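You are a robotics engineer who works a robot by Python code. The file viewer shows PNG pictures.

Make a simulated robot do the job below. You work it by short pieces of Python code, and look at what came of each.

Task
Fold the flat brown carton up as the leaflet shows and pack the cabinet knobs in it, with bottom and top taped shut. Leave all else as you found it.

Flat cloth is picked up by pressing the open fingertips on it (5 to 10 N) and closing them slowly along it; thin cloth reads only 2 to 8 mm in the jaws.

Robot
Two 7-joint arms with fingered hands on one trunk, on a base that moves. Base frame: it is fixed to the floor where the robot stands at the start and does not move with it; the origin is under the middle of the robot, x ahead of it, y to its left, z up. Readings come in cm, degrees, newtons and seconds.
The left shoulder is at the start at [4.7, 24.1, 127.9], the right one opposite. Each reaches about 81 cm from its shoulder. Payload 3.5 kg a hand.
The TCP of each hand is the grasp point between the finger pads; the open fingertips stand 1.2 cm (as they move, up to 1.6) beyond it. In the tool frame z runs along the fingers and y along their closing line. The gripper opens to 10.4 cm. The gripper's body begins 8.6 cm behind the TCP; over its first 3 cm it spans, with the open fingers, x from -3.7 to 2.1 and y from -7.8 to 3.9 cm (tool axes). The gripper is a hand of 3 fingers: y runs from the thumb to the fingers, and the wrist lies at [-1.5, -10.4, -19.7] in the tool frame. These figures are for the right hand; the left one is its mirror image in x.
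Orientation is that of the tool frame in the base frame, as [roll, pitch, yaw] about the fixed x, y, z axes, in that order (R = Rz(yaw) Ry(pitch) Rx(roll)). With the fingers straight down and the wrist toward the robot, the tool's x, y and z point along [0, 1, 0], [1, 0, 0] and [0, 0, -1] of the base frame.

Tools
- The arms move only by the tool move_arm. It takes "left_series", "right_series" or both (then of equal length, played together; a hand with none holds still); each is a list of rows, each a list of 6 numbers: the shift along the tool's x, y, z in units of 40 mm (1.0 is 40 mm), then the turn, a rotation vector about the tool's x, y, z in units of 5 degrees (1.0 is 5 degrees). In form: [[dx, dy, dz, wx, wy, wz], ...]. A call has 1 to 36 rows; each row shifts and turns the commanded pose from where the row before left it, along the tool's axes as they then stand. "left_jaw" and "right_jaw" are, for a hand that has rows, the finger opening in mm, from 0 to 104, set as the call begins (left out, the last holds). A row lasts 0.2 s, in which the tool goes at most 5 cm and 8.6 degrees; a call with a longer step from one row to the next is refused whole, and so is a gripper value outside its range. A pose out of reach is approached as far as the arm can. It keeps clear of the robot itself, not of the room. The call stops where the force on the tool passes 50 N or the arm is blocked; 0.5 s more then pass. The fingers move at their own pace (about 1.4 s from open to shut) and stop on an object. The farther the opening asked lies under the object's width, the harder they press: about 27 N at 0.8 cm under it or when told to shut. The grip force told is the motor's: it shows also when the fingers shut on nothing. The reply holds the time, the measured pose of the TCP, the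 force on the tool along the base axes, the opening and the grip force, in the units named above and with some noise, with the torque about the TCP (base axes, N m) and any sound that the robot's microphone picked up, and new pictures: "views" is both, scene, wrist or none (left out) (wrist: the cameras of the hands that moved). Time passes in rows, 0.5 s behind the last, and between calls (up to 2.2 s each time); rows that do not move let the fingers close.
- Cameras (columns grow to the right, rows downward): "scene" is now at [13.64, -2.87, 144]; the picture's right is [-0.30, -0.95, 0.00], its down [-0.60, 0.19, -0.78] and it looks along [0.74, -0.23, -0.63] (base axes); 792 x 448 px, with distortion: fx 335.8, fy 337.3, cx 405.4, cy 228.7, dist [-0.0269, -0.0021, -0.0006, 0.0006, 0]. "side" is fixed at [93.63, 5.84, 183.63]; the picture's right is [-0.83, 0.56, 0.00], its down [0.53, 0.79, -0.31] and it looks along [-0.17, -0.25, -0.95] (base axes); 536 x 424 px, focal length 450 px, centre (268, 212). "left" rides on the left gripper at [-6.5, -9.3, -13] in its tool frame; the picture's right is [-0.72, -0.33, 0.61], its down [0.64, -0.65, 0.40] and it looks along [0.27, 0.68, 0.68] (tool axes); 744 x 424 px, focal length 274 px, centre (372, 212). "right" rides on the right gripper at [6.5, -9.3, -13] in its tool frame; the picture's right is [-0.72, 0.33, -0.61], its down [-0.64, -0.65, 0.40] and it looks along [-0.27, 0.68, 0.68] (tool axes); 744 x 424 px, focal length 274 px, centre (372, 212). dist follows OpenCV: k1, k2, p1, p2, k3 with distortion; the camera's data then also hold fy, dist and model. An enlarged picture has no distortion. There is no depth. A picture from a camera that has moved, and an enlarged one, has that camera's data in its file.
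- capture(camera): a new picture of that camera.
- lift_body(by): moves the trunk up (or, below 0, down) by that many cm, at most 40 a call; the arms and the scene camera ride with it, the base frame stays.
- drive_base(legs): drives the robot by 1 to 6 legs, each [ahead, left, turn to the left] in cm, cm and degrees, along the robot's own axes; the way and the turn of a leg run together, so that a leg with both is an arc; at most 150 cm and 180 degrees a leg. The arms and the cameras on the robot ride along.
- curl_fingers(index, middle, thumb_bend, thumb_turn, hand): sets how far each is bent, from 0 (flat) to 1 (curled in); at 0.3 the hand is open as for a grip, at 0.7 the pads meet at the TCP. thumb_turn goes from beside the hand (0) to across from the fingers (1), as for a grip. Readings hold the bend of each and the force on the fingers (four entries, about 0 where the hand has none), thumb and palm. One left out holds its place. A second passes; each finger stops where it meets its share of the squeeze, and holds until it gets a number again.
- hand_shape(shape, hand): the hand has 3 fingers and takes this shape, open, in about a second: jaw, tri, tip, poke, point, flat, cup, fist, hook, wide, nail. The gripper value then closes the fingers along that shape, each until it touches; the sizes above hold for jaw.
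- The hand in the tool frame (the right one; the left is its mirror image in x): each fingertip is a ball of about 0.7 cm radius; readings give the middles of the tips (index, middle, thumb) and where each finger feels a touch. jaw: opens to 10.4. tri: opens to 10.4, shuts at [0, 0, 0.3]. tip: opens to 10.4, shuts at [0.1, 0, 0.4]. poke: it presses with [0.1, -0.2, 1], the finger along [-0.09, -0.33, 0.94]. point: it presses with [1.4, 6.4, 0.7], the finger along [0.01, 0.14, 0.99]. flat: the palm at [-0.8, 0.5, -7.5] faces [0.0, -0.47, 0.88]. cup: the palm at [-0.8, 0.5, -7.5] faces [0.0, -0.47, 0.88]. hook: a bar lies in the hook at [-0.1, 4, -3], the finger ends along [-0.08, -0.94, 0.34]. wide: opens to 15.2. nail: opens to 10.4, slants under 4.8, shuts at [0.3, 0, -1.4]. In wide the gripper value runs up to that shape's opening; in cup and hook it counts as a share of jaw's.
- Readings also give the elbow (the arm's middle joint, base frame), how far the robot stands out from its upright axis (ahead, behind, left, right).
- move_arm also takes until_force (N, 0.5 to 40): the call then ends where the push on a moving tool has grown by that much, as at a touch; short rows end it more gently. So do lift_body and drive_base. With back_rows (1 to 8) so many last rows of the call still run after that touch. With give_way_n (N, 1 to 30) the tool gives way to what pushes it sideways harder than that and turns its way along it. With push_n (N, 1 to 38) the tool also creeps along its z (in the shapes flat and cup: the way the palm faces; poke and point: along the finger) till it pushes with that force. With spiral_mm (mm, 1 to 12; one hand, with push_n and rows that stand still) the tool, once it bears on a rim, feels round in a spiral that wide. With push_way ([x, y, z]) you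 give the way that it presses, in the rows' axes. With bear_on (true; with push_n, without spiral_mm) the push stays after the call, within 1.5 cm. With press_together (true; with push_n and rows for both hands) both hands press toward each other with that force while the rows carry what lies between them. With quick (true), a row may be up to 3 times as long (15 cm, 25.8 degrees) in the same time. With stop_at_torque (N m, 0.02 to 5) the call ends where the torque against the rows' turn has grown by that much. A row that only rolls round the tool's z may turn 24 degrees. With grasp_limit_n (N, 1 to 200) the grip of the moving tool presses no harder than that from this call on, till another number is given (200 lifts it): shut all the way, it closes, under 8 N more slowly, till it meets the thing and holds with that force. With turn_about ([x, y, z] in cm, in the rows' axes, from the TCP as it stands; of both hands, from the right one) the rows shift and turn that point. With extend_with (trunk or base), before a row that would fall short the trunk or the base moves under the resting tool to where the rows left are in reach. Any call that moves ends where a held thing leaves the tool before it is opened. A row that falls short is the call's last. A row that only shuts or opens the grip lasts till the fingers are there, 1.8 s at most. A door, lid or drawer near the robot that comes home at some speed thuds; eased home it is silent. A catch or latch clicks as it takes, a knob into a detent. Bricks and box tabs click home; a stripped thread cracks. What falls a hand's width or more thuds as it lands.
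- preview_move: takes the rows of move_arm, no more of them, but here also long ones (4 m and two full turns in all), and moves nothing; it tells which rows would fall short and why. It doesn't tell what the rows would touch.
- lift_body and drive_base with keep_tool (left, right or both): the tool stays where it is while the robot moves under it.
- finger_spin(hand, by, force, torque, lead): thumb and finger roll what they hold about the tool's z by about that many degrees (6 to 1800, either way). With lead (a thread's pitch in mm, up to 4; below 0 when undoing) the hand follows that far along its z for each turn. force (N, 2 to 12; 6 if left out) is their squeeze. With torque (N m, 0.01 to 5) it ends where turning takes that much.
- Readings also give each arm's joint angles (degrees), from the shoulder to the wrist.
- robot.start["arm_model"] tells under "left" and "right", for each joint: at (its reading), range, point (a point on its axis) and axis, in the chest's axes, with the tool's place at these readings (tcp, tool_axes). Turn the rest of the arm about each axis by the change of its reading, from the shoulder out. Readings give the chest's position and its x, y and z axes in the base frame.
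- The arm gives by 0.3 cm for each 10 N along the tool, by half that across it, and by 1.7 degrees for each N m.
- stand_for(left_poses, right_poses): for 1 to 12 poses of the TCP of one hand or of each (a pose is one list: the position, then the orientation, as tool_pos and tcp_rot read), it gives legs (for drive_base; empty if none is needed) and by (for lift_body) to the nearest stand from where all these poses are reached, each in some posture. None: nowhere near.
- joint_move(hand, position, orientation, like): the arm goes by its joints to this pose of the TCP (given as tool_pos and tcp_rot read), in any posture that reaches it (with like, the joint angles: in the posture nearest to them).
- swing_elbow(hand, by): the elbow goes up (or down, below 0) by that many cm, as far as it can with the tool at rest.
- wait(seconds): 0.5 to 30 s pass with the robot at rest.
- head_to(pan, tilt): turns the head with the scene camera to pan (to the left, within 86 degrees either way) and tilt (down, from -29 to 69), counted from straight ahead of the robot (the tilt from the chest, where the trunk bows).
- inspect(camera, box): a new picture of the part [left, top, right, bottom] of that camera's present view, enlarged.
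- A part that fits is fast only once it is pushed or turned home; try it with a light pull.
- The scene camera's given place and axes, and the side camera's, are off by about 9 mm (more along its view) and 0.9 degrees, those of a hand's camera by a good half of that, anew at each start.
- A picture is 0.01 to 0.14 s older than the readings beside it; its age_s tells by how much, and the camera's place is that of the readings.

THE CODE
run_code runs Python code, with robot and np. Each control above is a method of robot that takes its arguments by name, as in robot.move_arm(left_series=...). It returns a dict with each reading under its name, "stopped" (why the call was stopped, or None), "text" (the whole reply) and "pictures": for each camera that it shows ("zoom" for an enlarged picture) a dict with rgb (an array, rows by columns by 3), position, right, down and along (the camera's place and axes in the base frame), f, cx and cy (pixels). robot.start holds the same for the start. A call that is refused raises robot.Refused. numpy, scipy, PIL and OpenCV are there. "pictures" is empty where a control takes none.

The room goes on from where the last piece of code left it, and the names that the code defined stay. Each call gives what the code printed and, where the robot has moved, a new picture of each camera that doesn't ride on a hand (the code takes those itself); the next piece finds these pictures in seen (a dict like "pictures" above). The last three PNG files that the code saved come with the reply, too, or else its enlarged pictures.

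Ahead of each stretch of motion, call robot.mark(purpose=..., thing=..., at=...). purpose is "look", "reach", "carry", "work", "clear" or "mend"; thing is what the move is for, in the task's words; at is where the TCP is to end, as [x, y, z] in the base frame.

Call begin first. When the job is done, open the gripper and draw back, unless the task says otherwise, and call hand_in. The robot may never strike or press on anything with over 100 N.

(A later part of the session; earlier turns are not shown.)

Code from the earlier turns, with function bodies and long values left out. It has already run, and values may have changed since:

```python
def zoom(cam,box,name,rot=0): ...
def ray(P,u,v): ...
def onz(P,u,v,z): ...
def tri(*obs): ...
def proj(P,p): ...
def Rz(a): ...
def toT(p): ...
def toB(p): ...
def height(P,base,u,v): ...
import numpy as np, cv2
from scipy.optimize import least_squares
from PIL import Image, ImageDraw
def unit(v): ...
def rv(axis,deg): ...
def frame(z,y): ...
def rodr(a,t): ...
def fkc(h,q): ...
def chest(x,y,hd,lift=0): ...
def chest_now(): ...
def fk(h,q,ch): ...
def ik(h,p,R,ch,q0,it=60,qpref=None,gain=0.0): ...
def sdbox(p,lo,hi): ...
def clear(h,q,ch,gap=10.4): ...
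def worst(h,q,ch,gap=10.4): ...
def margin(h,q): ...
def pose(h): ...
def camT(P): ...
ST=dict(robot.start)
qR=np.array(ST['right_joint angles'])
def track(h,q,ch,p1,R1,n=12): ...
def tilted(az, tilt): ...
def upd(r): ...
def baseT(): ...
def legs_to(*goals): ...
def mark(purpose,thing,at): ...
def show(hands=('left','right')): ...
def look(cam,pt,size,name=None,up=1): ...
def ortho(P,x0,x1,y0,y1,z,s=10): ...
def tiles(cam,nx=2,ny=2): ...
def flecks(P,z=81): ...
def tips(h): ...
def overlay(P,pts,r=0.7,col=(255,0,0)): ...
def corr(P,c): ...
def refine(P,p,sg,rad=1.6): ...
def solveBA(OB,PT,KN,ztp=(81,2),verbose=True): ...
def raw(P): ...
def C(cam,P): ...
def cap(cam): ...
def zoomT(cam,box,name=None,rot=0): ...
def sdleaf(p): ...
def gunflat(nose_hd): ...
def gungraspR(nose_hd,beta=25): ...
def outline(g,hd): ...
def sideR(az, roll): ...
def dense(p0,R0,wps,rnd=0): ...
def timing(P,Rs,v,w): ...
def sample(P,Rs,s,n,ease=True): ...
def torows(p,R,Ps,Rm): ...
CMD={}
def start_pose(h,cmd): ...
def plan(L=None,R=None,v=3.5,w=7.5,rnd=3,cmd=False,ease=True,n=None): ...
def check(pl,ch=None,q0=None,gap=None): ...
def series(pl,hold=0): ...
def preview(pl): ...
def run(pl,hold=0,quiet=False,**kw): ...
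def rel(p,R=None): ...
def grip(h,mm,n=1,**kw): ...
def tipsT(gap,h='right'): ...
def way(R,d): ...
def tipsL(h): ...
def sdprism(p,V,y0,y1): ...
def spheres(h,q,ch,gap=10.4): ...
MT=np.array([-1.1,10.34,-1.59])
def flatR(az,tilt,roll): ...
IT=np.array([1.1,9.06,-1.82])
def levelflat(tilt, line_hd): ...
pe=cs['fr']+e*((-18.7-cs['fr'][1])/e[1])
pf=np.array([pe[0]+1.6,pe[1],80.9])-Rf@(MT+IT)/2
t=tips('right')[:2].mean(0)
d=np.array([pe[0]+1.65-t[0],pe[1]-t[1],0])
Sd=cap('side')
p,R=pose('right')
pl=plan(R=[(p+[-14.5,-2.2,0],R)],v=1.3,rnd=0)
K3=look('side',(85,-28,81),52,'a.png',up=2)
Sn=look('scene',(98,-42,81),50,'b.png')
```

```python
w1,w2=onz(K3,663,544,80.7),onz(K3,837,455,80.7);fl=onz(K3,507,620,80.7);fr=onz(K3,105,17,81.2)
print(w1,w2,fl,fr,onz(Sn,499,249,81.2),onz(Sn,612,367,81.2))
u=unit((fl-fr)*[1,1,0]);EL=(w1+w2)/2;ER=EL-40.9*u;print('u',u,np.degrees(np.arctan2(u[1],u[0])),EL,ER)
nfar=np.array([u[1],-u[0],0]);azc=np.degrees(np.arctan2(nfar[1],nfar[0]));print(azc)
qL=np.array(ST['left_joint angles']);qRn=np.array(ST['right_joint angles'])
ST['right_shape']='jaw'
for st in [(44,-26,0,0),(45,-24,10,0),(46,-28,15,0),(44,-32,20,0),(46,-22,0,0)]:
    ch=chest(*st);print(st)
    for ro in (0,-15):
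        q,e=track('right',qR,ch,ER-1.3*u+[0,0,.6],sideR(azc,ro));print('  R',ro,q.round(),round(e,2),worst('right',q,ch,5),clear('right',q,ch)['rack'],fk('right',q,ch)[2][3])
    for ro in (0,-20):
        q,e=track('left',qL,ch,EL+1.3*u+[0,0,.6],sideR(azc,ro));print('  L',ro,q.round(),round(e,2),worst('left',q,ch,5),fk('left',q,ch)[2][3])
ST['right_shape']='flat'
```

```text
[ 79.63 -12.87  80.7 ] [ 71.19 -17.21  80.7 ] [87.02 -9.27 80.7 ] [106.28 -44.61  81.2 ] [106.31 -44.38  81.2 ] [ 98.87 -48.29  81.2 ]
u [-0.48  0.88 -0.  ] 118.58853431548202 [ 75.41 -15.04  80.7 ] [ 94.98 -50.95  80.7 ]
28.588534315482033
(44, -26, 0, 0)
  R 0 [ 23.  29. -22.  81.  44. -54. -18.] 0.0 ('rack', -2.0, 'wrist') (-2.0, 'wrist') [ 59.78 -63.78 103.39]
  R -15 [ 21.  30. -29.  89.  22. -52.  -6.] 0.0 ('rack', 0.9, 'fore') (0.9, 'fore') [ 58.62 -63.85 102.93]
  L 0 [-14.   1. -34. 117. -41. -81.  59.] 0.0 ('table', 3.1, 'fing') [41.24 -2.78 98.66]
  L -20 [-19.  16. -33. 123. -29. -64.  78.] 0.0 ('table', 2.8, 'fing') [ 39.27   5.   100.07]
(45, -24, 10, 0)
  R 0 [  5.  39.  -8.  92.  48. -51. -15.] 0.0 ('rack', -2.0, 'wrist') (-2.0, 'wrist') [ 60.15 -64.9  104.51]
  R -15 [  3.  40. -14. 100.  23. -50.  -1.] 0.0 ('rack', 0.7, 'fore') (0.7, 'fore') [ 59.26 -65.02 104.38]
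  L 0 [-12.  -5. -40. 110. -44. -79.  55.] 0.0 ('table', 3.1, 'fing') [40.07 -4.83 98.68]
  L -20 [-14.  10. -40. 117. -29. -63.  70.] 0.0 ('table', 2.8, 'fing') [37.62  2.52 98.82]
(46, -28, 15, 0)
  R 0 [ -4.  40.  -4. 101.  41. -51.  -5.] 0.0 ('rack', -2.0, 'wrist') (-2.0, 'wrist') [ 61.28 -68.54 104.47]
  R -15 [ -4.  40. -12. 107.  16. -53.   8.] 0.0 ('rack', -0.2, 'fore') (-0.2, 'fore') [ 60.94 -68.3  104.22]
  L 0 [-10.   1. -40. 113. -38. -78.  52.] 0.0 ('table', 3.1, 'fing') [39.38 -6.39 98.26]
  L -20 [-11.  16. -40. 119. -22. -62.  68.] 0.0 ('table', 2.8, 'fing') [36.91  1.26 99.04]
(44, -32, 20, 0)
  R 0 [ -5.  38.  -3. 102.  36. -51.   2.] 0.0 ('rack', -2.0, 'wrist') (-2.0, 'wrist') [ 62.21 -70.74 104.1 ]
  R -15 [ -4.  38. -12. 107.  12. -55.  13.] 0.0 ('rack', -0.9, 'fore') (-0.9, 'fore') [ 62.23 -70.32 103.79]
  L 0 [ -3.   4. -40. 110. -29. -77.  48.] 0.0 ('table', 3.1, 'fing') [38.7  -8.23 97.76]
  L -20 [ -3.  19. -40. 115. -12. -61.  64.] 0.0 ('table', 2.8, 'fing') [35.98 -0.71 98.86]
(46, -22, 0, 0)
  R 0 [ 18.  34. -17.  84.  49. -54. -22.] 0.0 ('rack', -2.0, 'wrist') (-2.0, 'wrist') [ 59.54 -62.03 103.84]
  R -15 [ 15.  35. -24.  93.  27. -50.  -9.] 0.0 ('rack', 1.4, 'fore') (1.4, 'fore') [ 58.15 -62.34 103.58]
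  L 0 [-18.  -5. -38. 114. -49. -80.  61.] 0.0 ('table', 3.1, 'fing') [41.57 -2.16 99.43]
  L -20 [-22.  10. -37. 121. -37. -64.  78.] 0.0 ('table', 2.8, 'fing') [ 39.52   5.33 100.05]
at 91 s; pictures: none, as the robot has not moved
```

```python
FD=unit([0,8.1,5.3]);PN=np.array([0,-FD[2],FD[1]])   # flat hand: finger direction, palm normal
def flatpose(fdir,palm):
    f=unit(fdir);n=np.array(palm,float);n=unit(n-f*(n@f))
    A=np.stack([FD,PN,np.cross(FD,PN)],1);B=np.stack([f,n,np.cross(f,n)],1);return B@A.T
MTL=MT*[-1,1,1];ITL=IT*[-1,1,1];Zv=np.array([0,0,1.])
def hdv(a): return np.array([np.cos(np.radians(a)),np.sin(np.radians(a)),0])
sv=ST['left_shape'];ST['left_shape']='flat'
for st in [(45,-24,8,0),(43,-26,5,0),(44,-28,15,0)]:
    ch=chest(*st);print(st)
    for lean in (0,15):
        f=-Zv*np.cos(np.radians(lean))+nfar*np.sin(np.radians(lean));R=flatpose(f,u)
        q,e=track('right',qRn,chest_now(),pose('right')[0],pose('right')[1],1)
        q,e=track('right',q,ch,ER-1.5*u-R@MT,R,14);print('  R',lean,q.round(),round(e,2),clear('right',q,ch)['rack'],fk('right',q,ch)[2][3])
        for th in (45,90,115):
            t=np.radians(th);pt=ER+17*u*(1-np.cos(t))+17*np.sin(t)*Zv-.6*u
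            q,e=track('right',q,ch,pt-R@MT,R,8);print('     ',th,q.round(),round(e,2),fk('right',q,ch)[2][3])
    for hd in (-61,-35):
        R=flatpose(hdv(hd)*np.cos(.65)-Zv*np.sin(.65),-Zv)
        q,e=track('left',qL,ch,EL+1.3*u-R@MTL,R);print('  L',hd,q.round(),round(e,2),worst('left',q,ch,5),fk('left',q,ch)[2][3],R@(MTL-ITL))
ST['left_shape']=sv
```

```text
(45, -24, 8, 0)
  R 0 [  31.   26.   -6.   76.   46. -108.   74.] 0.0 (3.7, 'fore') [ 69.42 -58.08 105.01]
      45 [  38.   37.  -19.   99.   69. -115.  102.] 0.0 [ 71.28 -61.98 108.94]
      90 [  46.   31.  -32.  114.   76. -115.  130.] 0.0 [ 74.27 -58.68 109.77]
      115 [  45.   23.  -39.  117.   70. -113.  138.] 0.0 [ 74.45 -54.47 107.91]
  R 15 [ 16.  30.   1.  90.  54. -96.  70.] 0.0 (1.8, 'fore') [ 63.29 -61.13 103.18]
      45 [  22.   29.    2.  113.   59. -114.   91.] 0.0 [ 65.52 -60.39 103.8 ]
      90 [  30.   29.  -17.  130.   64. -114.  121.] 0.0 [ 68.78 -58.78 104.91]
      115 [  29.   21.  -28.  133.   54. -114.  129.] 0.0 [ 68.6  -54.65 103.15]
  L -61 [ 33.  57. -82. 120.  36. -38.   3.] 0.0 ('table', 4.7, 'palm') [ 52.42  25.19 111.6 ] [ 2.54 -0.04 -0.32]
  L -35 [  2.  47. -60. 128.   4. -55.  30.] 0.0 ('table', 4.7, 'palm') [ 44.11  20.65 105.53] [ 2.29  1.08 -0.32]
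(43, -26, 5, 0)
  R 0 [  39.   20.  -11.   66.   42. -106.   72.] 0.0 (4.6, 'fore') [ 69.28 -57.83 106.36]
      45 [  46.   30.  -26.   89.   66. -113.  100.] 0.0 [ 70.75 -61.82 109.93]
      90 [  52.   24.  -37.  105.   73. -114.  126.] 0.0 [ 72.96 -58.27 110.58]
      115 [  50.   17.  -42.  107.   68. -112.  134.] 0.0 [ 72.81 -54.28 108.91]
  R 15 [ 25.  25.  -5.  83.  50. -96.  69.] 0.0 (2.0, 'palm') [ 63.25 -60.97 103.4 ]
      45 [  30.   23.   -4.  106.   53. -115.   89.] 0.0 [ 65.2  -59.73 104.01]
      90 [  36.   21.  -22.  121.   59. -115.  118.] 0.0 [ 67.72 -58.04 105.13]
      115 [  34.   15.  -32.  124.   51. -114.  125.] 0.0 [ 67.08 -54.15 103.58]
  L -61 [ 35.  61. -84. 118.  40. -33.   1.] 0.0 ('table', 4.7, 'palm') [ 52.45  24.08 113.54] [ 2.54 -0.04 -0.32]
  L -35 [  3.  52. -58. 127.   6. -52.  32.] 0.0 ('table', 4.7, 'palm') [ 44.62  20.49 107.34] [ 2.29  1.08 -0.32]
(44, -28, 15, 0)
  R 0 [  24.   28.   -1.   83.   48. -108.   80.] 0.0 (2.4, 'fore') [ 69.88 -60.64 104.  ]
      45 [  32.   38.  -13.  104.   69. -115.  108.] 0.0 [ 72.82 -63.93 108.05]
      90 [  43.   32.  -28.  117.   75. -115.  135.] 0.0 [ 76.42 -59.67 109.15]
      115 [  43.   24.  -36.  118.   68. -113.  143.] 0.0 [ 76.44 -55.05 107.46]
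  R 15 [  9.  31.   6.  97.  54. -95.  76.] 0.0 (1.4, 'fore') [ 63.72 -64.   102.67]
      45 [  16.   31.    6.  118.   59. -113.   97.] 0.0 [ 66.72 -62.95 103.37]
      90 [  28.   29.  -15.  133.   62. -114.  127.] 0.0 [ 71.06 -60.16 104.58]
      115 [  29.   21.  -28.  134.   51. -114.  134.] 0.0 [ 70.88 -55.64 102.99]
  L -61 [ 49.  54. -94. 113.  53. -33. -11.] 0.0 ('table', 4.7, 'palm') [ 49.85  22.06 113.7 ] [ 2.54 -0.04 -0.32]
  L -35 [ 14.  50. -65. 124.  16. -50.  23.] 0.0 ('table', 4.7, 'palm') [ 41.43  18.25 107.  ] [ 2.29  1.08 -0.32]
at 91 s; pictures: none, as the robot has not moved
```

```python
def RrightEnd(lean): 
    return flatpose(-Zv*np.cos(np.radians(lean))+nfar*np.sin(np.radians(lean)),u)
st=(44,-26,8);M=Rz(np.radians(st[2])).T
R1=RrightEnd(6);tp=ER-1.8*u;tp[2]=88
prel,Rrel=rel(M@(tp-R1@MT-[st[0],st[1],0]),M@R1)
p,R=pose('right');pl=plan(R=[(p+[.8,0,3.5],R),(prel,Rrel)],v=3.5,w=8);q=check(pl);print(prel+Rrel@MT);preview(pl)
b0=baseT()
for t in (0,.25,.5,.75,1):
    ch=chest(*(b0+(np.array(st)-b0)*t));pp,RR,_,_=fk('right',q['right'],ch)
    print(worst('right',q['right'],ch),worst('left',ST['left_joint angles'],ch,5.5),pp+RR@MT)
print(legs_to(st))
```

```text
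right 10 rows; ik err 0.0 worst ('leaf', 7.2, 'cam', 1) q [  34.   32.   -9.   87.   57. -110.   83.] elbow [ 88.6 -25.2 106.9]
[110.36  -5.87  88.  ]
every row is in reach
right fingertips at the last pose, as now bent (base frame): [[94.3, -60.8, 89.1], [92.4, -61.6, 87.8], [96.5, -59.8, 93.9]]
('wallB', 8.2, 'wrist') ('table', 10.8, 'thumb') [110.98  -5.75  88.04]
('wallB', 11.5, 'wrist') ('leaf', 10.2, 'fing') [108.11 -17.67  88.04]
('rack', 13.7, 'upper') ('leaf', 9.7, 'fing') [104.72 -29.49  88.04]
('rack', 6.5, 'upper') ('leaf', 9.4, 'fing') [100.84 -41.17  88.04]
('rack', 5.8, 'fore') ('leaf', 10.2, 'fing') [ 96.47 -52.65  88.04]
[[-16.3, -21.8, -21.6]]
at 91 s; pictures: scene, side
```

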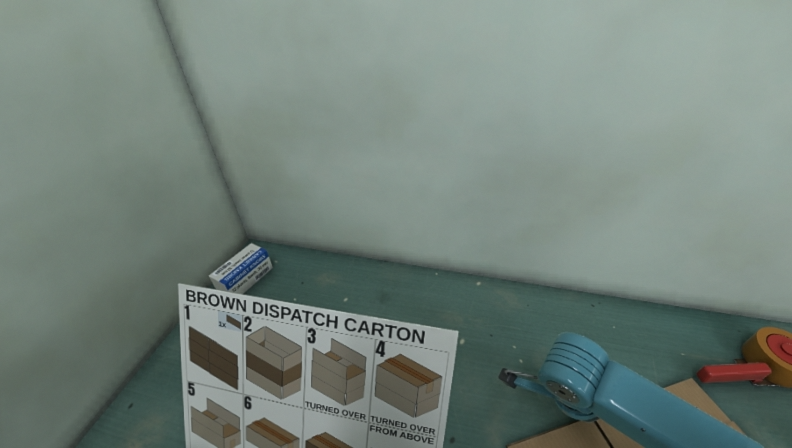

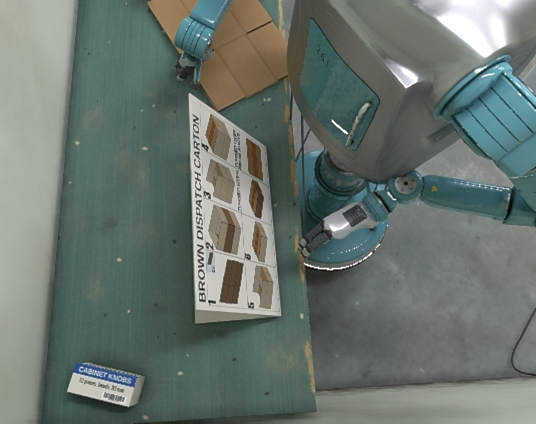

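```python
mark('reach','flat brown carton',tp-R1@MT)
run(pl,quiet=True)
upd(robot.drive_base(legs=legs_to(st)))
mark('look','flat brown carton',pose('right')[0])
upd(robot.head_to(pan=-8,tilt=56));show();print(tips('right'))
```

```text
t 96.5 stopped: None base [ 43.6 -26.5   7.5] chest z 128.18
left p [68.67 -3.95 89.13] z [ 0.57  0.07 -0.82] y [0.81 0.1  0.57] F [ 0.4 -0.  -0.3] M [-0.02 -0.05 -0.03] gap 5.42 grip 0.3
   q [-36.  37. -35. 132. -75. -47.  88.] elbow [ 28.3  13.1 107.2] ff [0.0, 0.0, 0.1, 0.1, 0.0, 0.0] ('table', 10.4, 'thumb')
right p [ 92.71 -47.66  95.72] z [-0.34  0.77 -0.54] y [ 0.33 -0.44 -0.84] F [ 0.  -0.7  0.5] M [0.   0.   0.04] gap 9.61 grip 0.0
   q [  36.   41.  -21.   86.   68. -101.   87.] elbow [ 68.  -66.6 109.7] ff [0.0, 0.0, 0.0, 0.1, 0.0, 0.1] ('rack', 5.0, 'palm')
[[ 97.82 -53.18  89.11]
 [ 95.88 -54.35  87.83]
 [ 99.83 -51.97  93.94]]
at 97 s; pictures: scene, side
```

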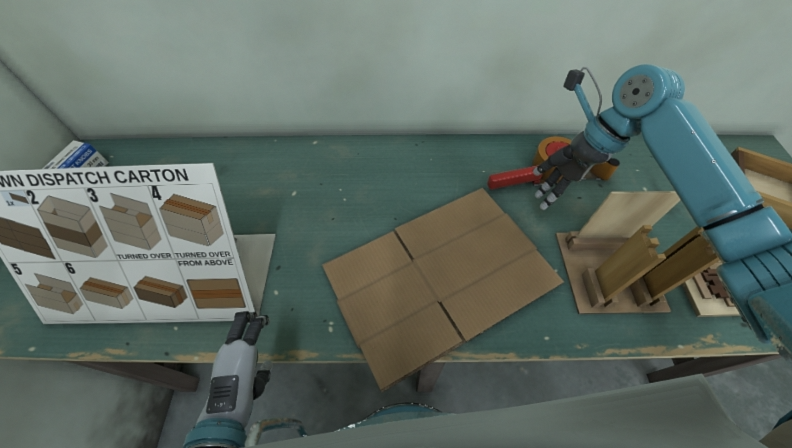

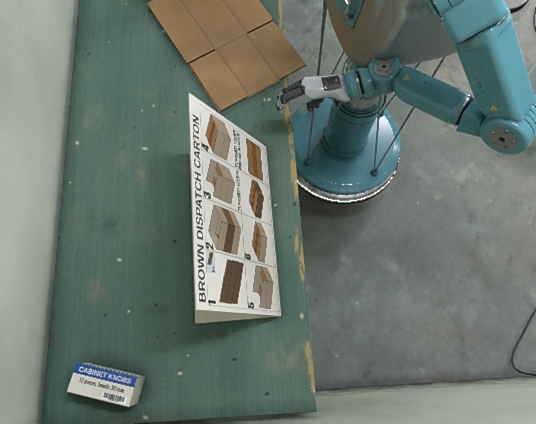

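```python
mark('reach','flat brown carton',EL+1.3*u)
upd(robot.hand_shape(shape='flat',hand='left'));print(ST['left_fingertips'])
Sn=look('scene',(85,-33,81),62,None,up=1.5)
overlay(Sn,[EL,ER+[0,0,.5],EL+13.5*nfar,EL-13.5*nfar,ER+13.5*nfar+[0,0,.5],ER-13.5*nfar+[0,0,.5]],r=.4,col=(0,255,255)).save('a.png')
def levelL(hd,inc):
    f=lambda ro:(rv(hdv(hd),ro[0])@flatpose(hdv(hd)*np.cos(np.radians(inc))-Zv*np.sin(np.radians(inc)),-Zv)@(MTL-ITL))[2]
    ro=least_squares(f,[0]).x[0];return rv(hdv(hd),ro)@flatpose(hdv(hd)*np.cos(np.radians(inc))-Zv*np.sin(np.radians(inc)),-Zv)
RL=levelL(-35,40);print(RL@(MTL-ITL))
tl_=EL+1.6*u;tl_[2]=80.7
pL=tl_-RL@(MTL+ITL)/2
R1=RrightEnd(6);tp=ER-1.7*u;tp[2]=81.0;pR=tp-R1@MT
pl=plan(L=[(pL+[-1,1,4],RL),(pL+[0,0,1],RL)],R=[(pR+[0,0,3.5],R1),(pR+[0,0,.8],R1)],v=2.5,w=7);check(pl);preview(pl)
```

```text
[[-1.08, 9.23, -2.02], [1.09, 10.49, -1.76], [-4.78, 5.31, -4.65]]
[ 2.3   1.12 -0.  ]
left 11 rows; ik err 0.0 worst ('table', 5.8, 'palm', 10) q [ -1.  45. -54. 130.  -0. -65.  23.] elbow [ 42.4  17.5 104.9]
right 11 rows; ik err 0.01 worst ('rack', 4.2, 'palm', 10) q [ 34.  37. -24.  80.  64. -94.  82.] elbow [ 67.8 -65.  107.8]
every row is in reach
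left fingertips at the last pose, as now bent (base frame): [[56.4, -49.5, 81.8], [58.9, -49.7, 81.7], [51.2, -48.0, 84.3]]
right fingertips at the last pose, as now bent (base frame): [[58.3, -94.1, 83.0], [56.2, -94.1, 81.7], [60.8, -93.9, 87.8]]
at 97 s; pictures: scene, side, a.png
```

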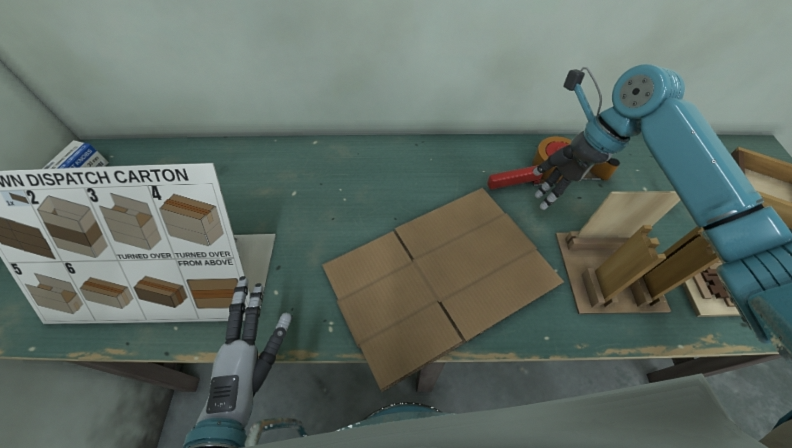

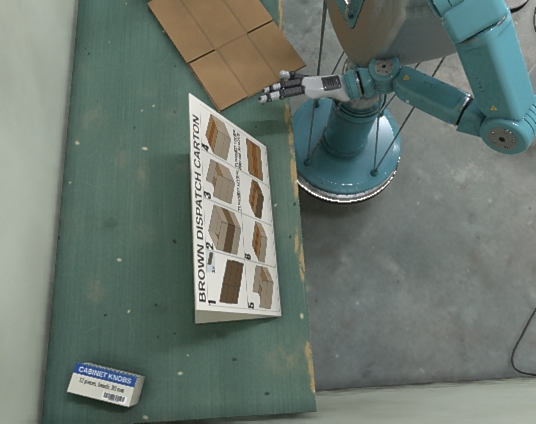

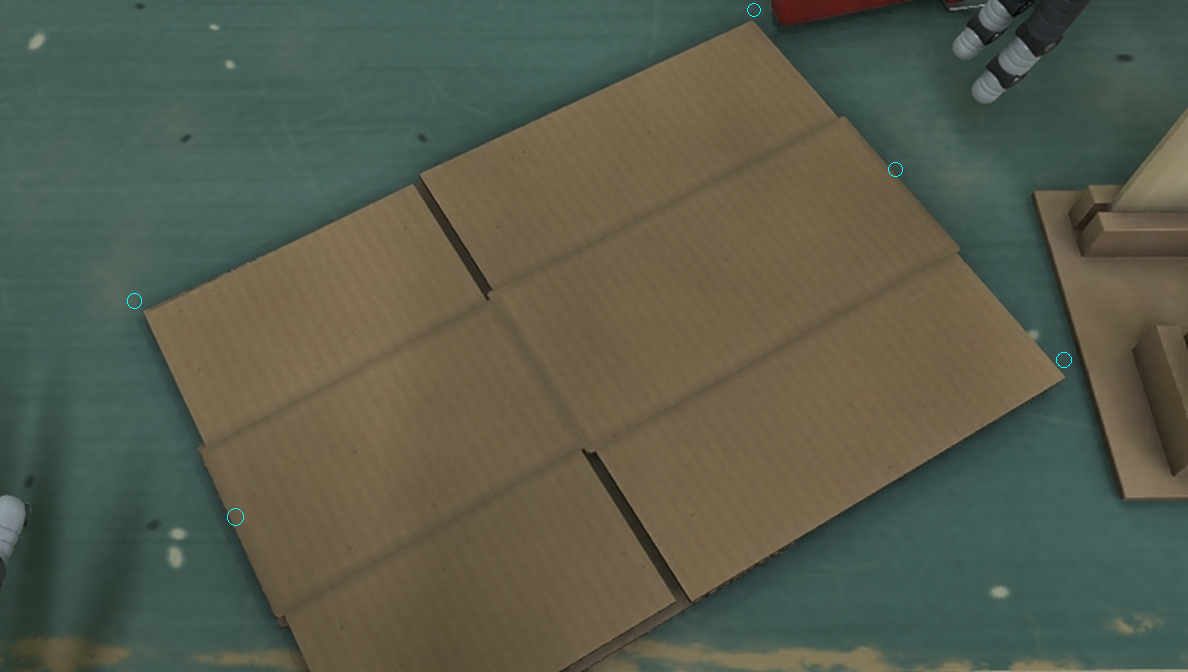

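```python
EL=EL-.3*nfar;ER=ER-.3*nfar
tl_=EL+1.4*u;tl_[2]=80.7;pL=tl_-RL@(MTL+ITL)/2
tp=ER-1.6*u;tp[2]=81.0;pR=tp-R1@MT
pl=plan(L=[(pL+[-1,1,4],RL),(pL+[0,0,.7],RL)],R=[(pR+[0,0,3.5],R1),(pR+[0,0,.2],R1)],v=2.5,w=7)
mark('reach','flat brown carton',pR)
run(pl,quiet=True);print(tips('left'),tips('right'))
p,R=pose('left');run(plan(L=[(p-[0,0,2.0],R)],v=.35,ease=False),until_force=3.5);show(('right',));print(tips('left'),tips('right'))
Image.fromarray(np.vstack([cap('left')['rgb'],cap('right')['rgb']])).save('b.png')
Sn=look('scene',(85,-33,81),70,'a.png',up=1.5)
```

```text
[[ 73.75 -14.94  81.78]
 [ 75.61 -13.22  81.15]
 [ 68.8  -15.63  84.  ]] [[ 97.71 -51.52  82.44]
 [ 95.79 -52.72  81.17]
 [ 99.68 -50.23  87.27]]
t 102.2 stopped: stopped in row 5 (left hand): the force on the tool changed by as much as was asked; the commanded pose now lies on the row's line, as far along as the tool got base [ 43.6 -26.5   7.5] chest z 128.18
left p [66.64 -8.03 80.03] z [ 0.    0.21 -0.98] y [ 0.83 -0.55 -0.12] F [ 0.2 -0.5  0.2] M [-0.   -0.04  0.03] gap 0.0 grip 0.1
   q [ -2.  44. -53. 128.  -1. -63.  22.] elbow [ 42.   16.9 104. ] ff [0.0, 0.0, 0.1, 0.0, 0.0, 0.0] ('table', 4.6, 'palm')
  > left joints allow a turn about the tool's z of: [260.0, -80.0]
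  > stopped in row 5 (left hand): the force on the tool changed by as much as was asked; the commanded pose now lies on the row's line, as far along as the tool got
t 102.2 stopped: stopped in row 5 (left hand): the force on the tool changed by as much as was asked; the commanded pose now lies on the row's line, as far along as the tool got base [ 43.6 -26.5   7.5] chest z 128.18
right p [ 92.49 -46.04  89.  ] z [-0.35  0.76 -0.54] y [ 0.34 -0.44 -0.83] F [ 0.5 -0.3  0.6] M [0.02 0.01 0.01] gap 9.61 grip 0.1
   q [ 33.  37. -24.  80.  63. -93.  82.] elbow [ 67.6 -64.9 107.7] ff [0.1, 0.0, 0.1, 0.0, 0.1, 0.0] ('rack', 4.0, 'palm')
  > left joints allow a turn about the tool's z of: [260.0, -80.0]
  > stopped in row 5 (left hand): the force on the tool changed by as much as was asked; the commanded pose now lies on the row's line, as far along as the tool got
[[ 73.93 -14.8   81.07]
 [ 76.01 -13.41  81.06]
 [ 68.98 -15.5   83.28]] [[ 97.72 -51.53  82.45]
 [ 95.8  -52.73  81.18]
 [ 99.69 -50.24  87.28]]
at 102 s; pictures: scene, side, b.png, a.png
```

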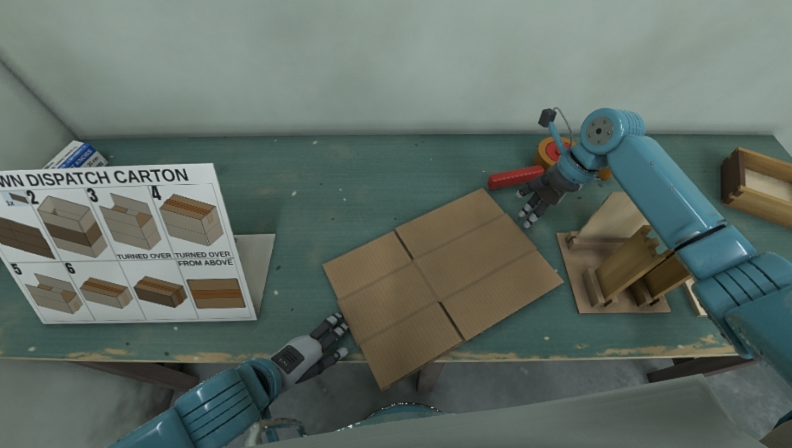

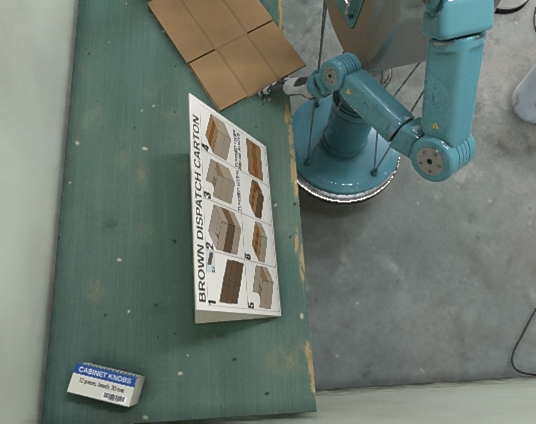

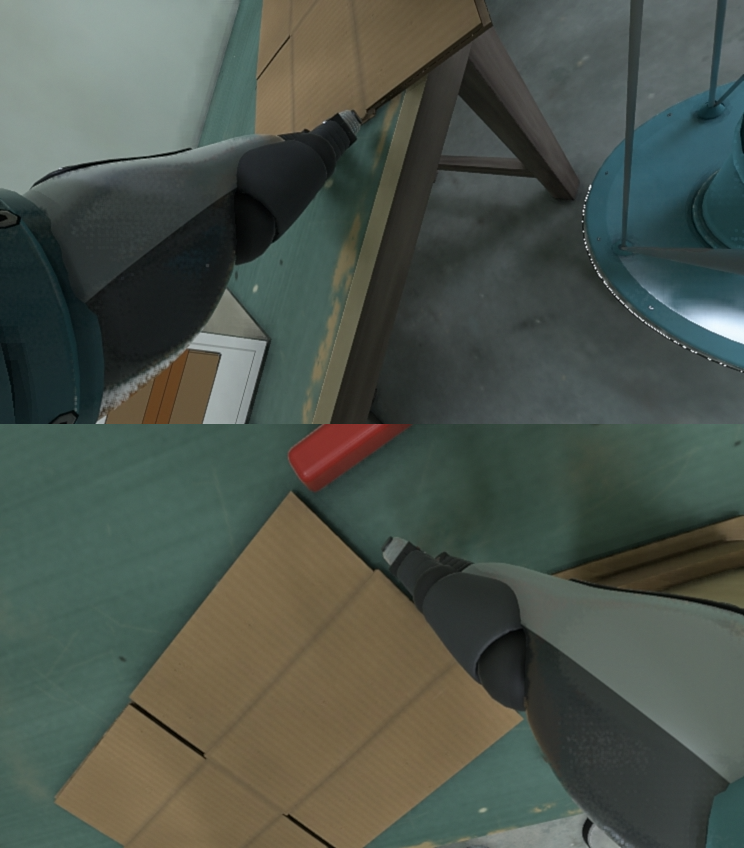

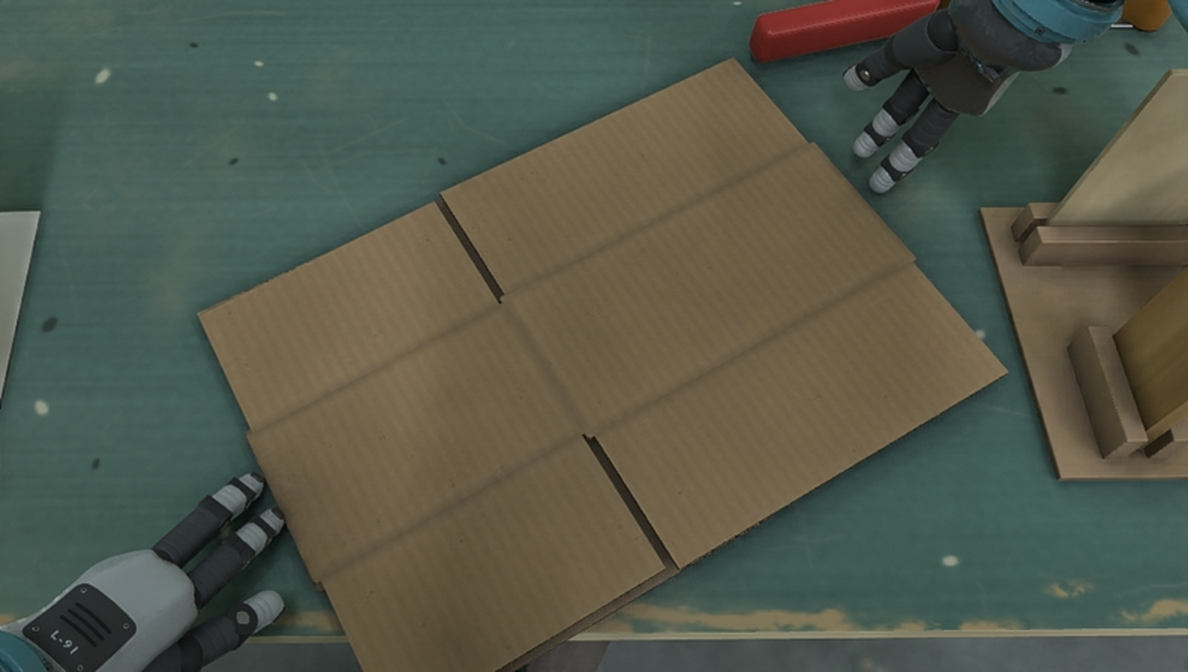

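```python
p,R=pose('left');pr,Rr=pose('right')
mark('work','flat brown carton',pr+2*u)
run(plan(L=[(p-[0,0,.3],R)],R=[(pr+[0,0,-.25]+.5*u,Rr)],n=2,ease=False),quiet=True)
pr,Rr=CMD['right']
run(plan(R=[(pr+2.6*u,Rr)],v=.25,ease=False,cmd=True),until_force=10);show(('left',));print(tips('left'),tips('right'))
Sn=look('scene',(85,-33,81),70,'a.png',up=1.5)
```

```text
t 105.6 stopped: None base [ 43.6 -26.5   7.5] chest z 128.18
right p [ 91.23 -43.76  88.77] z [-0.34  0.75 -0.56] y [ 0.35 -0.45 -0.82] F [ 2.9 -6.4 -0.4] M [-0.45 -0.23  0.04] gap 9.61 grip 0.1
   q [ 31.  36. -25.  86.  61. -93.  87.] elbow [ 66.9 -64.3 106.8] ff [0.0, 7.1, 0.0, 0.0, 0.0, 0.0] ('rack', 4.1, 'fore')
  > right joints allow a turn about the tool's z of: [70.0, -120.0]
  > left_touch: [[-1.49, 10.11, -2.24], [0.87, 10.9, -1.54], -]
  > right_touch: [-, [-1.13, 10.64, -1.81], -]
t 105.6 stopped: None base [ 43.6 -26.5   7.5] chest z 128.18
left p [66.46 -7.85 79.66] z [ 0.01  0.21 -0.98] y [ 0.83 -0.55 -0.11] F [-3.3  3.5  3.4] M [-0.21 -0.29  0.16] gap 9.56 grip 0.1
   q [ -2.  44. -53. 127.  -2. -62.  23.] elbow [ 41.5  16.9 104.5] ff [4.8, 6.1, 0.1, 0.1, 0.0, 0.0] ('table', 4.3, 'palm')
  > right joints allow a turn about the tool's z of: [70.0, -120.0]
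  > left_touch: [[-1.49, 10.11, -2.24], [0.87, 10.9, -1.54], -]
  > right_touch: [-, [-1.13, 10.64, -1.81], -]
[[ 73.73 -14.33  80.62]
 [ 75.85 -13.17  80.58]
 [ 68.82 -15.29  82.96]] [[ 96.5  -49.38  82.37]
 [ 94.78 -50.94  80.99]
 [ 98.43 -48.03  87.19]]
at 106 s; pictures: scene, side, a.png
```

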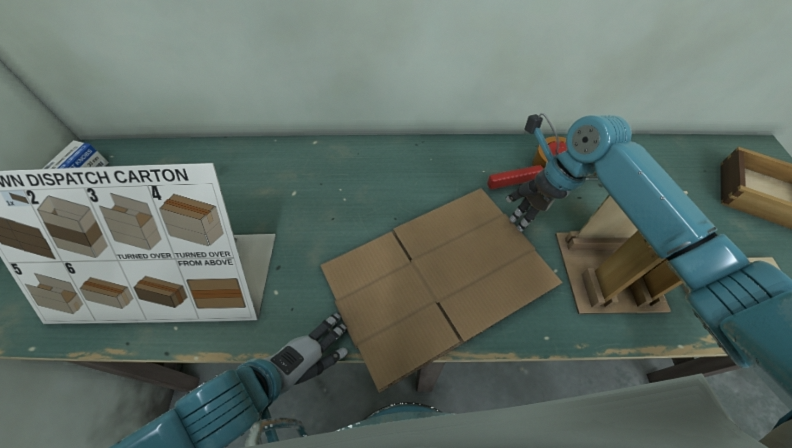

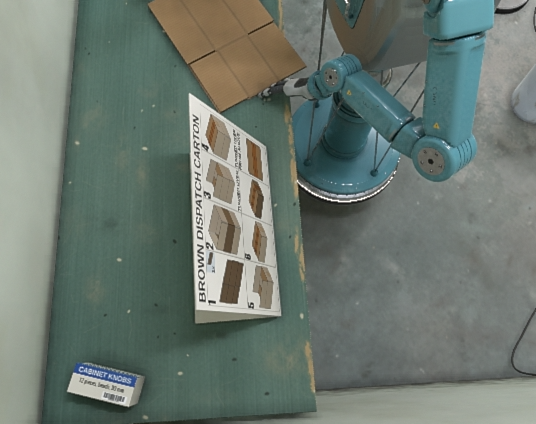

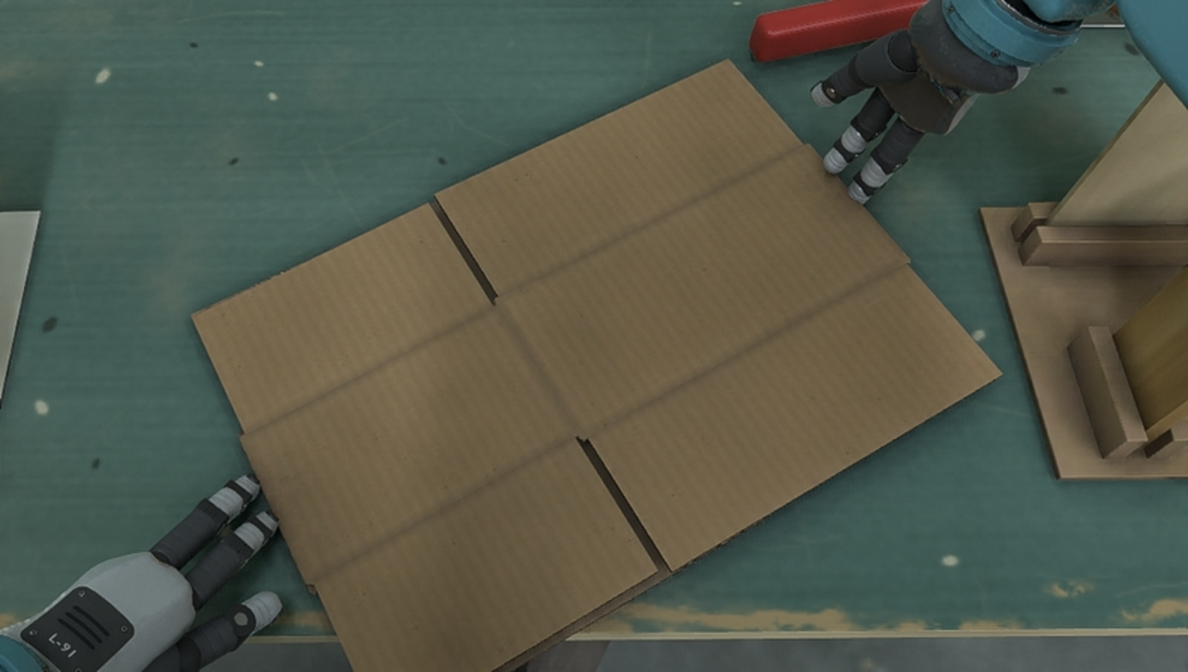

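```python
pr0,Rr0=CMD['right'];tip0=pr0+Rr0@MT
def arcpose(th,extra,lean):
    t=np.radians(th);t0=np.radians(2.5)
    tip=tip0+(17*(np.cos(t0)-np.cos(t))+extra)*u+17*(np.sin(t)-np.sin(t0))*Zv
    R=rv(u,0)@RrightEnd(lean)@RrightEnd(6).T@Rr0
    return tip-R@MT,R
mark('work','flat brown carton',arcpose(90,0,45)[0])
pl=plan(R=[arcpose(3,.3,6),arcpose(8,.4,6),arcpose(14,.4,7)],v=.5,rnd=0,cmd=True,ease=False)
run(pl,until_force=20);show(('left',));print(tips('left'),tips('right'))
Sn=look('scene',(85,-33,81),70,'a.png',up=1.5);Image.fromarray(np.vstack([cap('left')['rgb'],cap('right')['rgb']])).save('b.png')
```

```text
t 107.7 stopped: None base [ 43.6 -26.5   7.5] chest z 128.18
right p [ 90.8  -43.34  92.  ] z [-0.33  0.75 -0.58] y [ 0.36 -0.47 -0.81] F [  6.1 -11.5   0.9] M [-1.   -0.57  0.06] gap 9.61 grip 0.1
   q [ 32.  37. -24.  93.  62. -96.  92.] elbow [ 67.1 -65.2 107.3] ff [0.0, 14.0, 0.0, 0.0, 0.0, 0.0] ('rack', 5.6, 'fore')
  > right joints allow a turn about the tool's z of: [80.0, -140.0]
  > left_touch: [[-1.47, 10.17, -2.3], [0.82, 10.98, -1.6], -]
  > right_touch: [-, [-1.1, 10.5, -1.67], -]
t 107.7 stopped: None base [ 43.6 -26.5   7.5] chest z 128.18
left p [66.4  -7.75 79.62] z [ 0.01  0.21 -0.98] y [ 0.83 -0.54 -0.11] F [-7.6 11.1  3.9] M [-0.4  -0.43  0.32] gap 9.56 grip 0.0
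   q [ -2.  44. -53. 128.  -2. -61.  24.] elbow [ 41.6  17.3 104.7] ff [14.3, 3.1, 0.1, 0.1, 0.1, 0.0] ('table', 4.3, 'palm')
  > right joints allow a turn about the tool's z of: [80.0, -140.0]
  > left_touch: [[-1.47, 10.17, -2.3], [0.82, 10.98, -1.6], -]
  > right_touch: [-, [-1.1, 10.5, -1.67], -]
[[ 73.7  -14.19  80.58]
 [ 75.81 -13.12  80.59]
 [ 68.79 -15.18  82.91]] [[ 96.19 -49.06  85.79]
 [ 94.39 -50.47  84.4 ]
 [ 98.02 -47.65  90.64]]
at 108 s; pictures: scene, side, a.png, b.png
```

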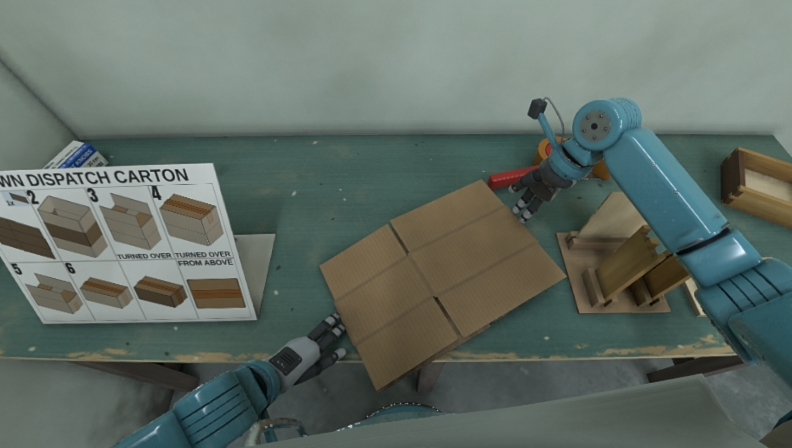

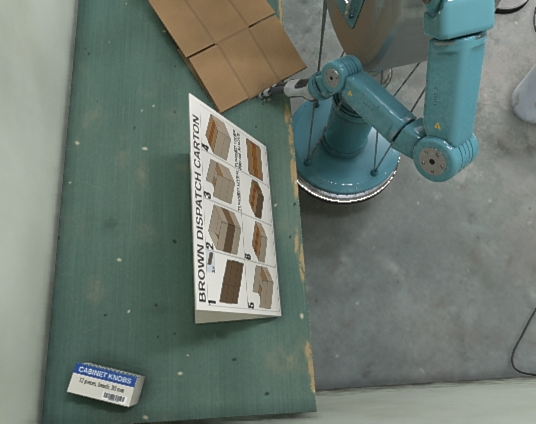

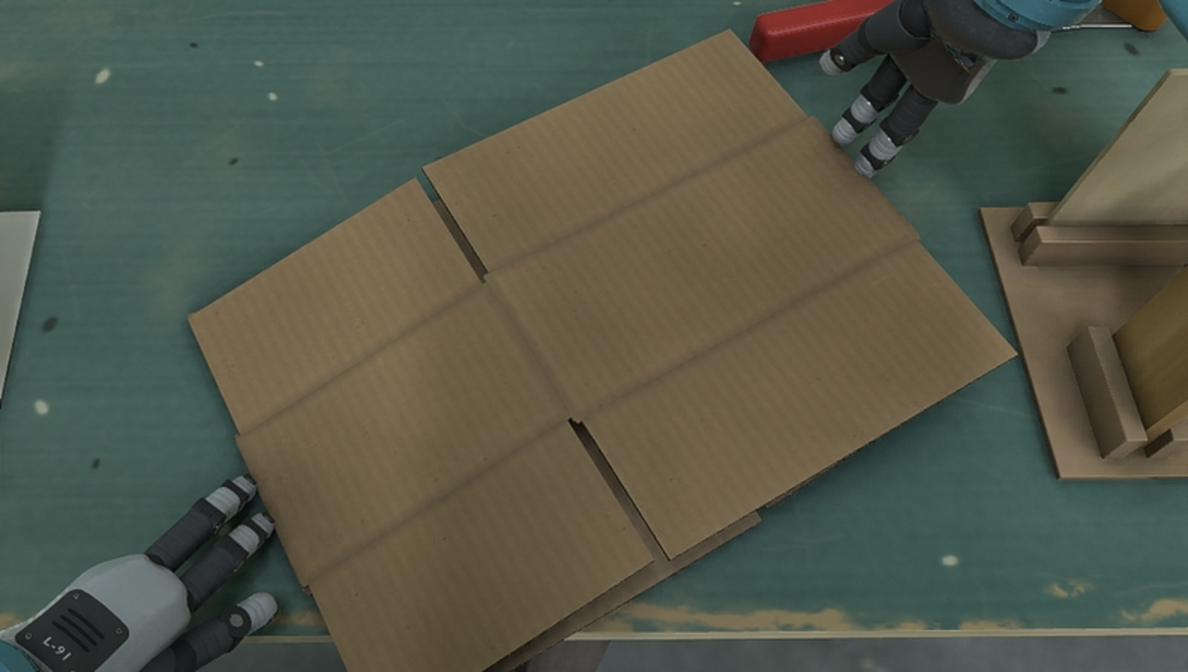

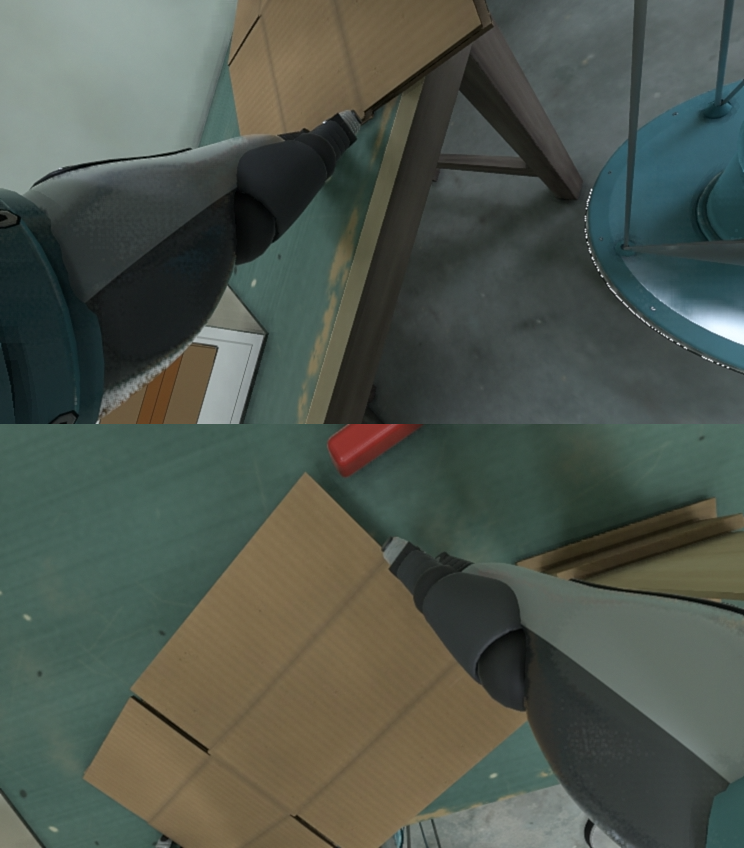

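```python
def arcpose(th,extra,lean,rad=17):
    t=np.radians(th);t0=np.radians(2.5)
    tip=tip0+(17*np.cos(t0)-rad*np.cos(t)+extra)*u+(rad*np.sin(t)-17*np.sin(t0))*Zv
    R=RrightEnd(lean)@RrightEnd(6).T@Rr0
    return tip-R@MT,R
ths=np.arange(18,61,3)
wp=[arcpose(t,np.interp(t,[14,30,45,90],[.4,.05,-.15,-.5]),np.interp(t,[14,90],[7,45]),np.interp(t,[14,45,90],[17,16.7,16.1])) for t in ths]
pl=plan(R=wp,v=1.2,w=4,rnd=0,cmd=True);check(pl)
run(pl,hold=2);show(('left',));print(tips('right'))
Sn=look('scene',(85,-30,86),62,'a.png',up=1.5)
```

```text
right 12 rows; ik err 0.0 worst ('rack', 5.6, 'fore', 0) q [ 13.  41. -11. 129.  62. -86. 103.] elbow [ 60.1 -68.2 105.8]
t 111.0 stopped: None base [ 43.6 -26.5   7.5] chest z 128.18
right p [ 83.92 -37.36 101.78] z [-0.16  0.87 -0.47] y [ 0.63 -0.28 -0.73] F [-0.  -0.9  0.3] M [-0.01  0.01 -0.08] gap 9.61 grip 0.0
   q [ 14.  41. -11. 129.  62. -86. 103.] elbow [ 60.2 -68.3 105.6] ff [0.0, 1.3, 0.0, 0.1, 0.0, 0.1] ('rack', 10.8, 'fore')
  > right joints allow a turn about the tool's z of: [90.0, -250.0]
  > left_touch: [[-2.03, 10.74, -3.73], [1.16, 10.61, -1.28], -]
  > right_touch: [-, [-1.0, 4.98, -5.45], -]
t 111.0 stopped: None base [ 43.6 -26.5   7.5] chest z 128.18
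left p [66.58 -7.85 79.69] z [ 0.01  0.21 -0.98] y [ 0.83 -0.55 -0.11] F [-0.8  2.8  1.5] M [-0.05 -0.17  0.12] gap 0.0 grip 0.0
   q [ -2.  44. -53. 128.  -2. -62.  23.] elbow [ 41.4  17.2 104.6] ff [1.7, 2.3, 0.0, 0.0, 0.0, 0.0] ('table', 4.4, 'palm')
  > right joints allow a turn about the tool's z of: [90.0, -250.0]
  > left_touch: [[-2.03, 10.74, -3.73], [1.16, 10.61, -1.28], -]
  > right_touch: [-, [-1.0, 4.98, -5.45], -]
[[ 91.31 -41.67  96.57]
 [ 89.41 -41.87  94.51]
 [ 91.41 -41.42 101.93]]
at 111 s; pictures: scene, side, a.png
```

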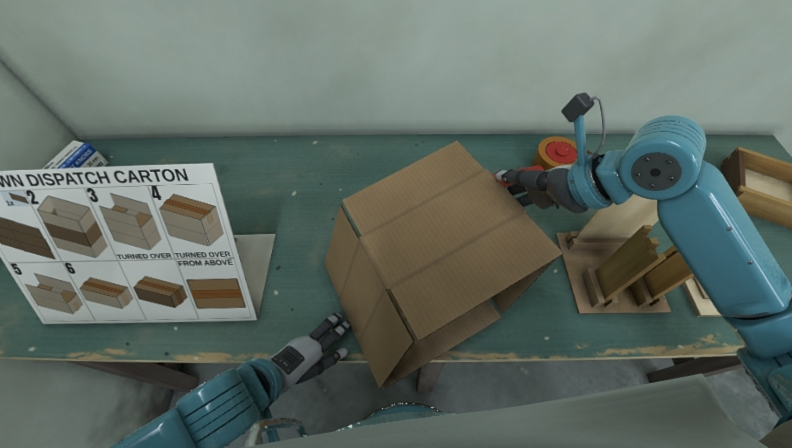

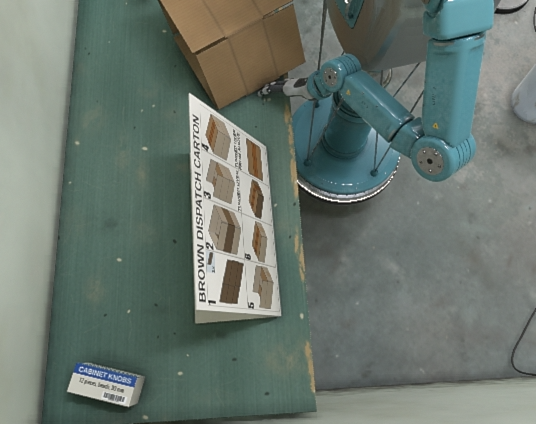

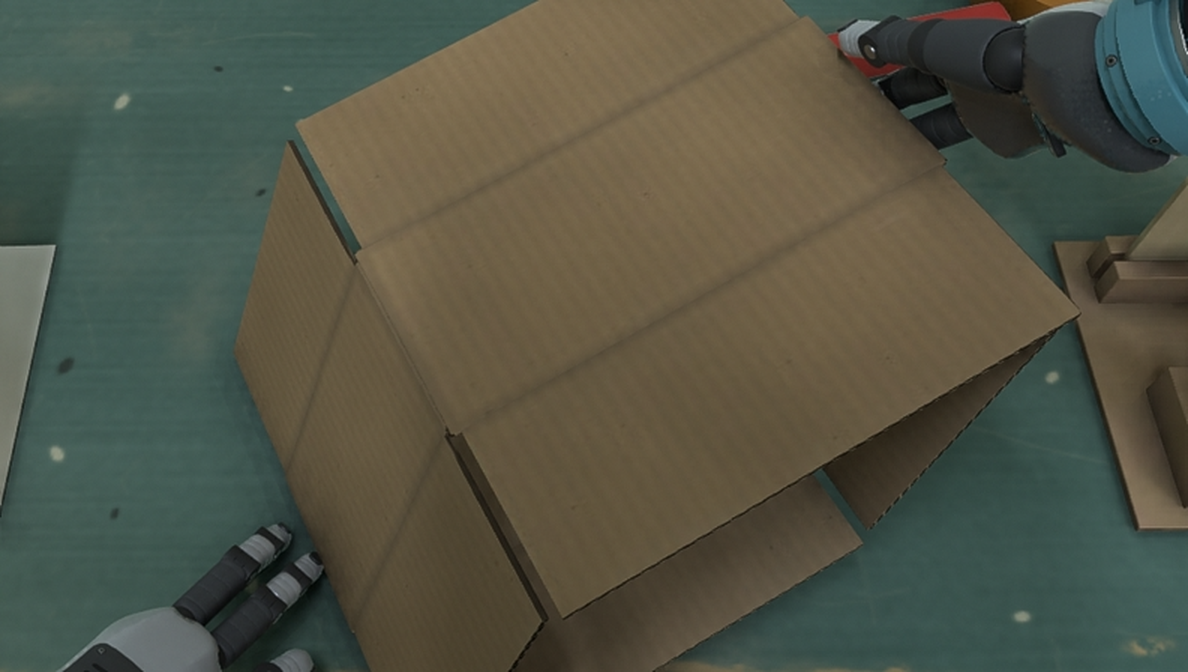

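```python
print(ST['left_fingertips'],ST['left_bend'],tips('left'))
K3=look('side',(80,-22,88),44,'a.png',up=2)
Pl=cap('left');Pr=cap('right');Image.fromarray(np.vstack([Pl['rgb'],Pr['rgb']])).save('b.png')
Sn=look('scene',(82,-30,88),70,'c.png',up=1.5)
```

```text
[[-1.51, 10.21, -3.26], [1.19, 10.49, -1.78], [-4.15, 5.66, -4.74]] [0.0, 0.0, 0.7, 0.0] [[ 74.19 -15.34  81.49]
 [ 75.94 -13.    80.49]
 [ 68.93 -15.29  82.98]]
at 112 s; pictures: a.png, b.png, c.png
```

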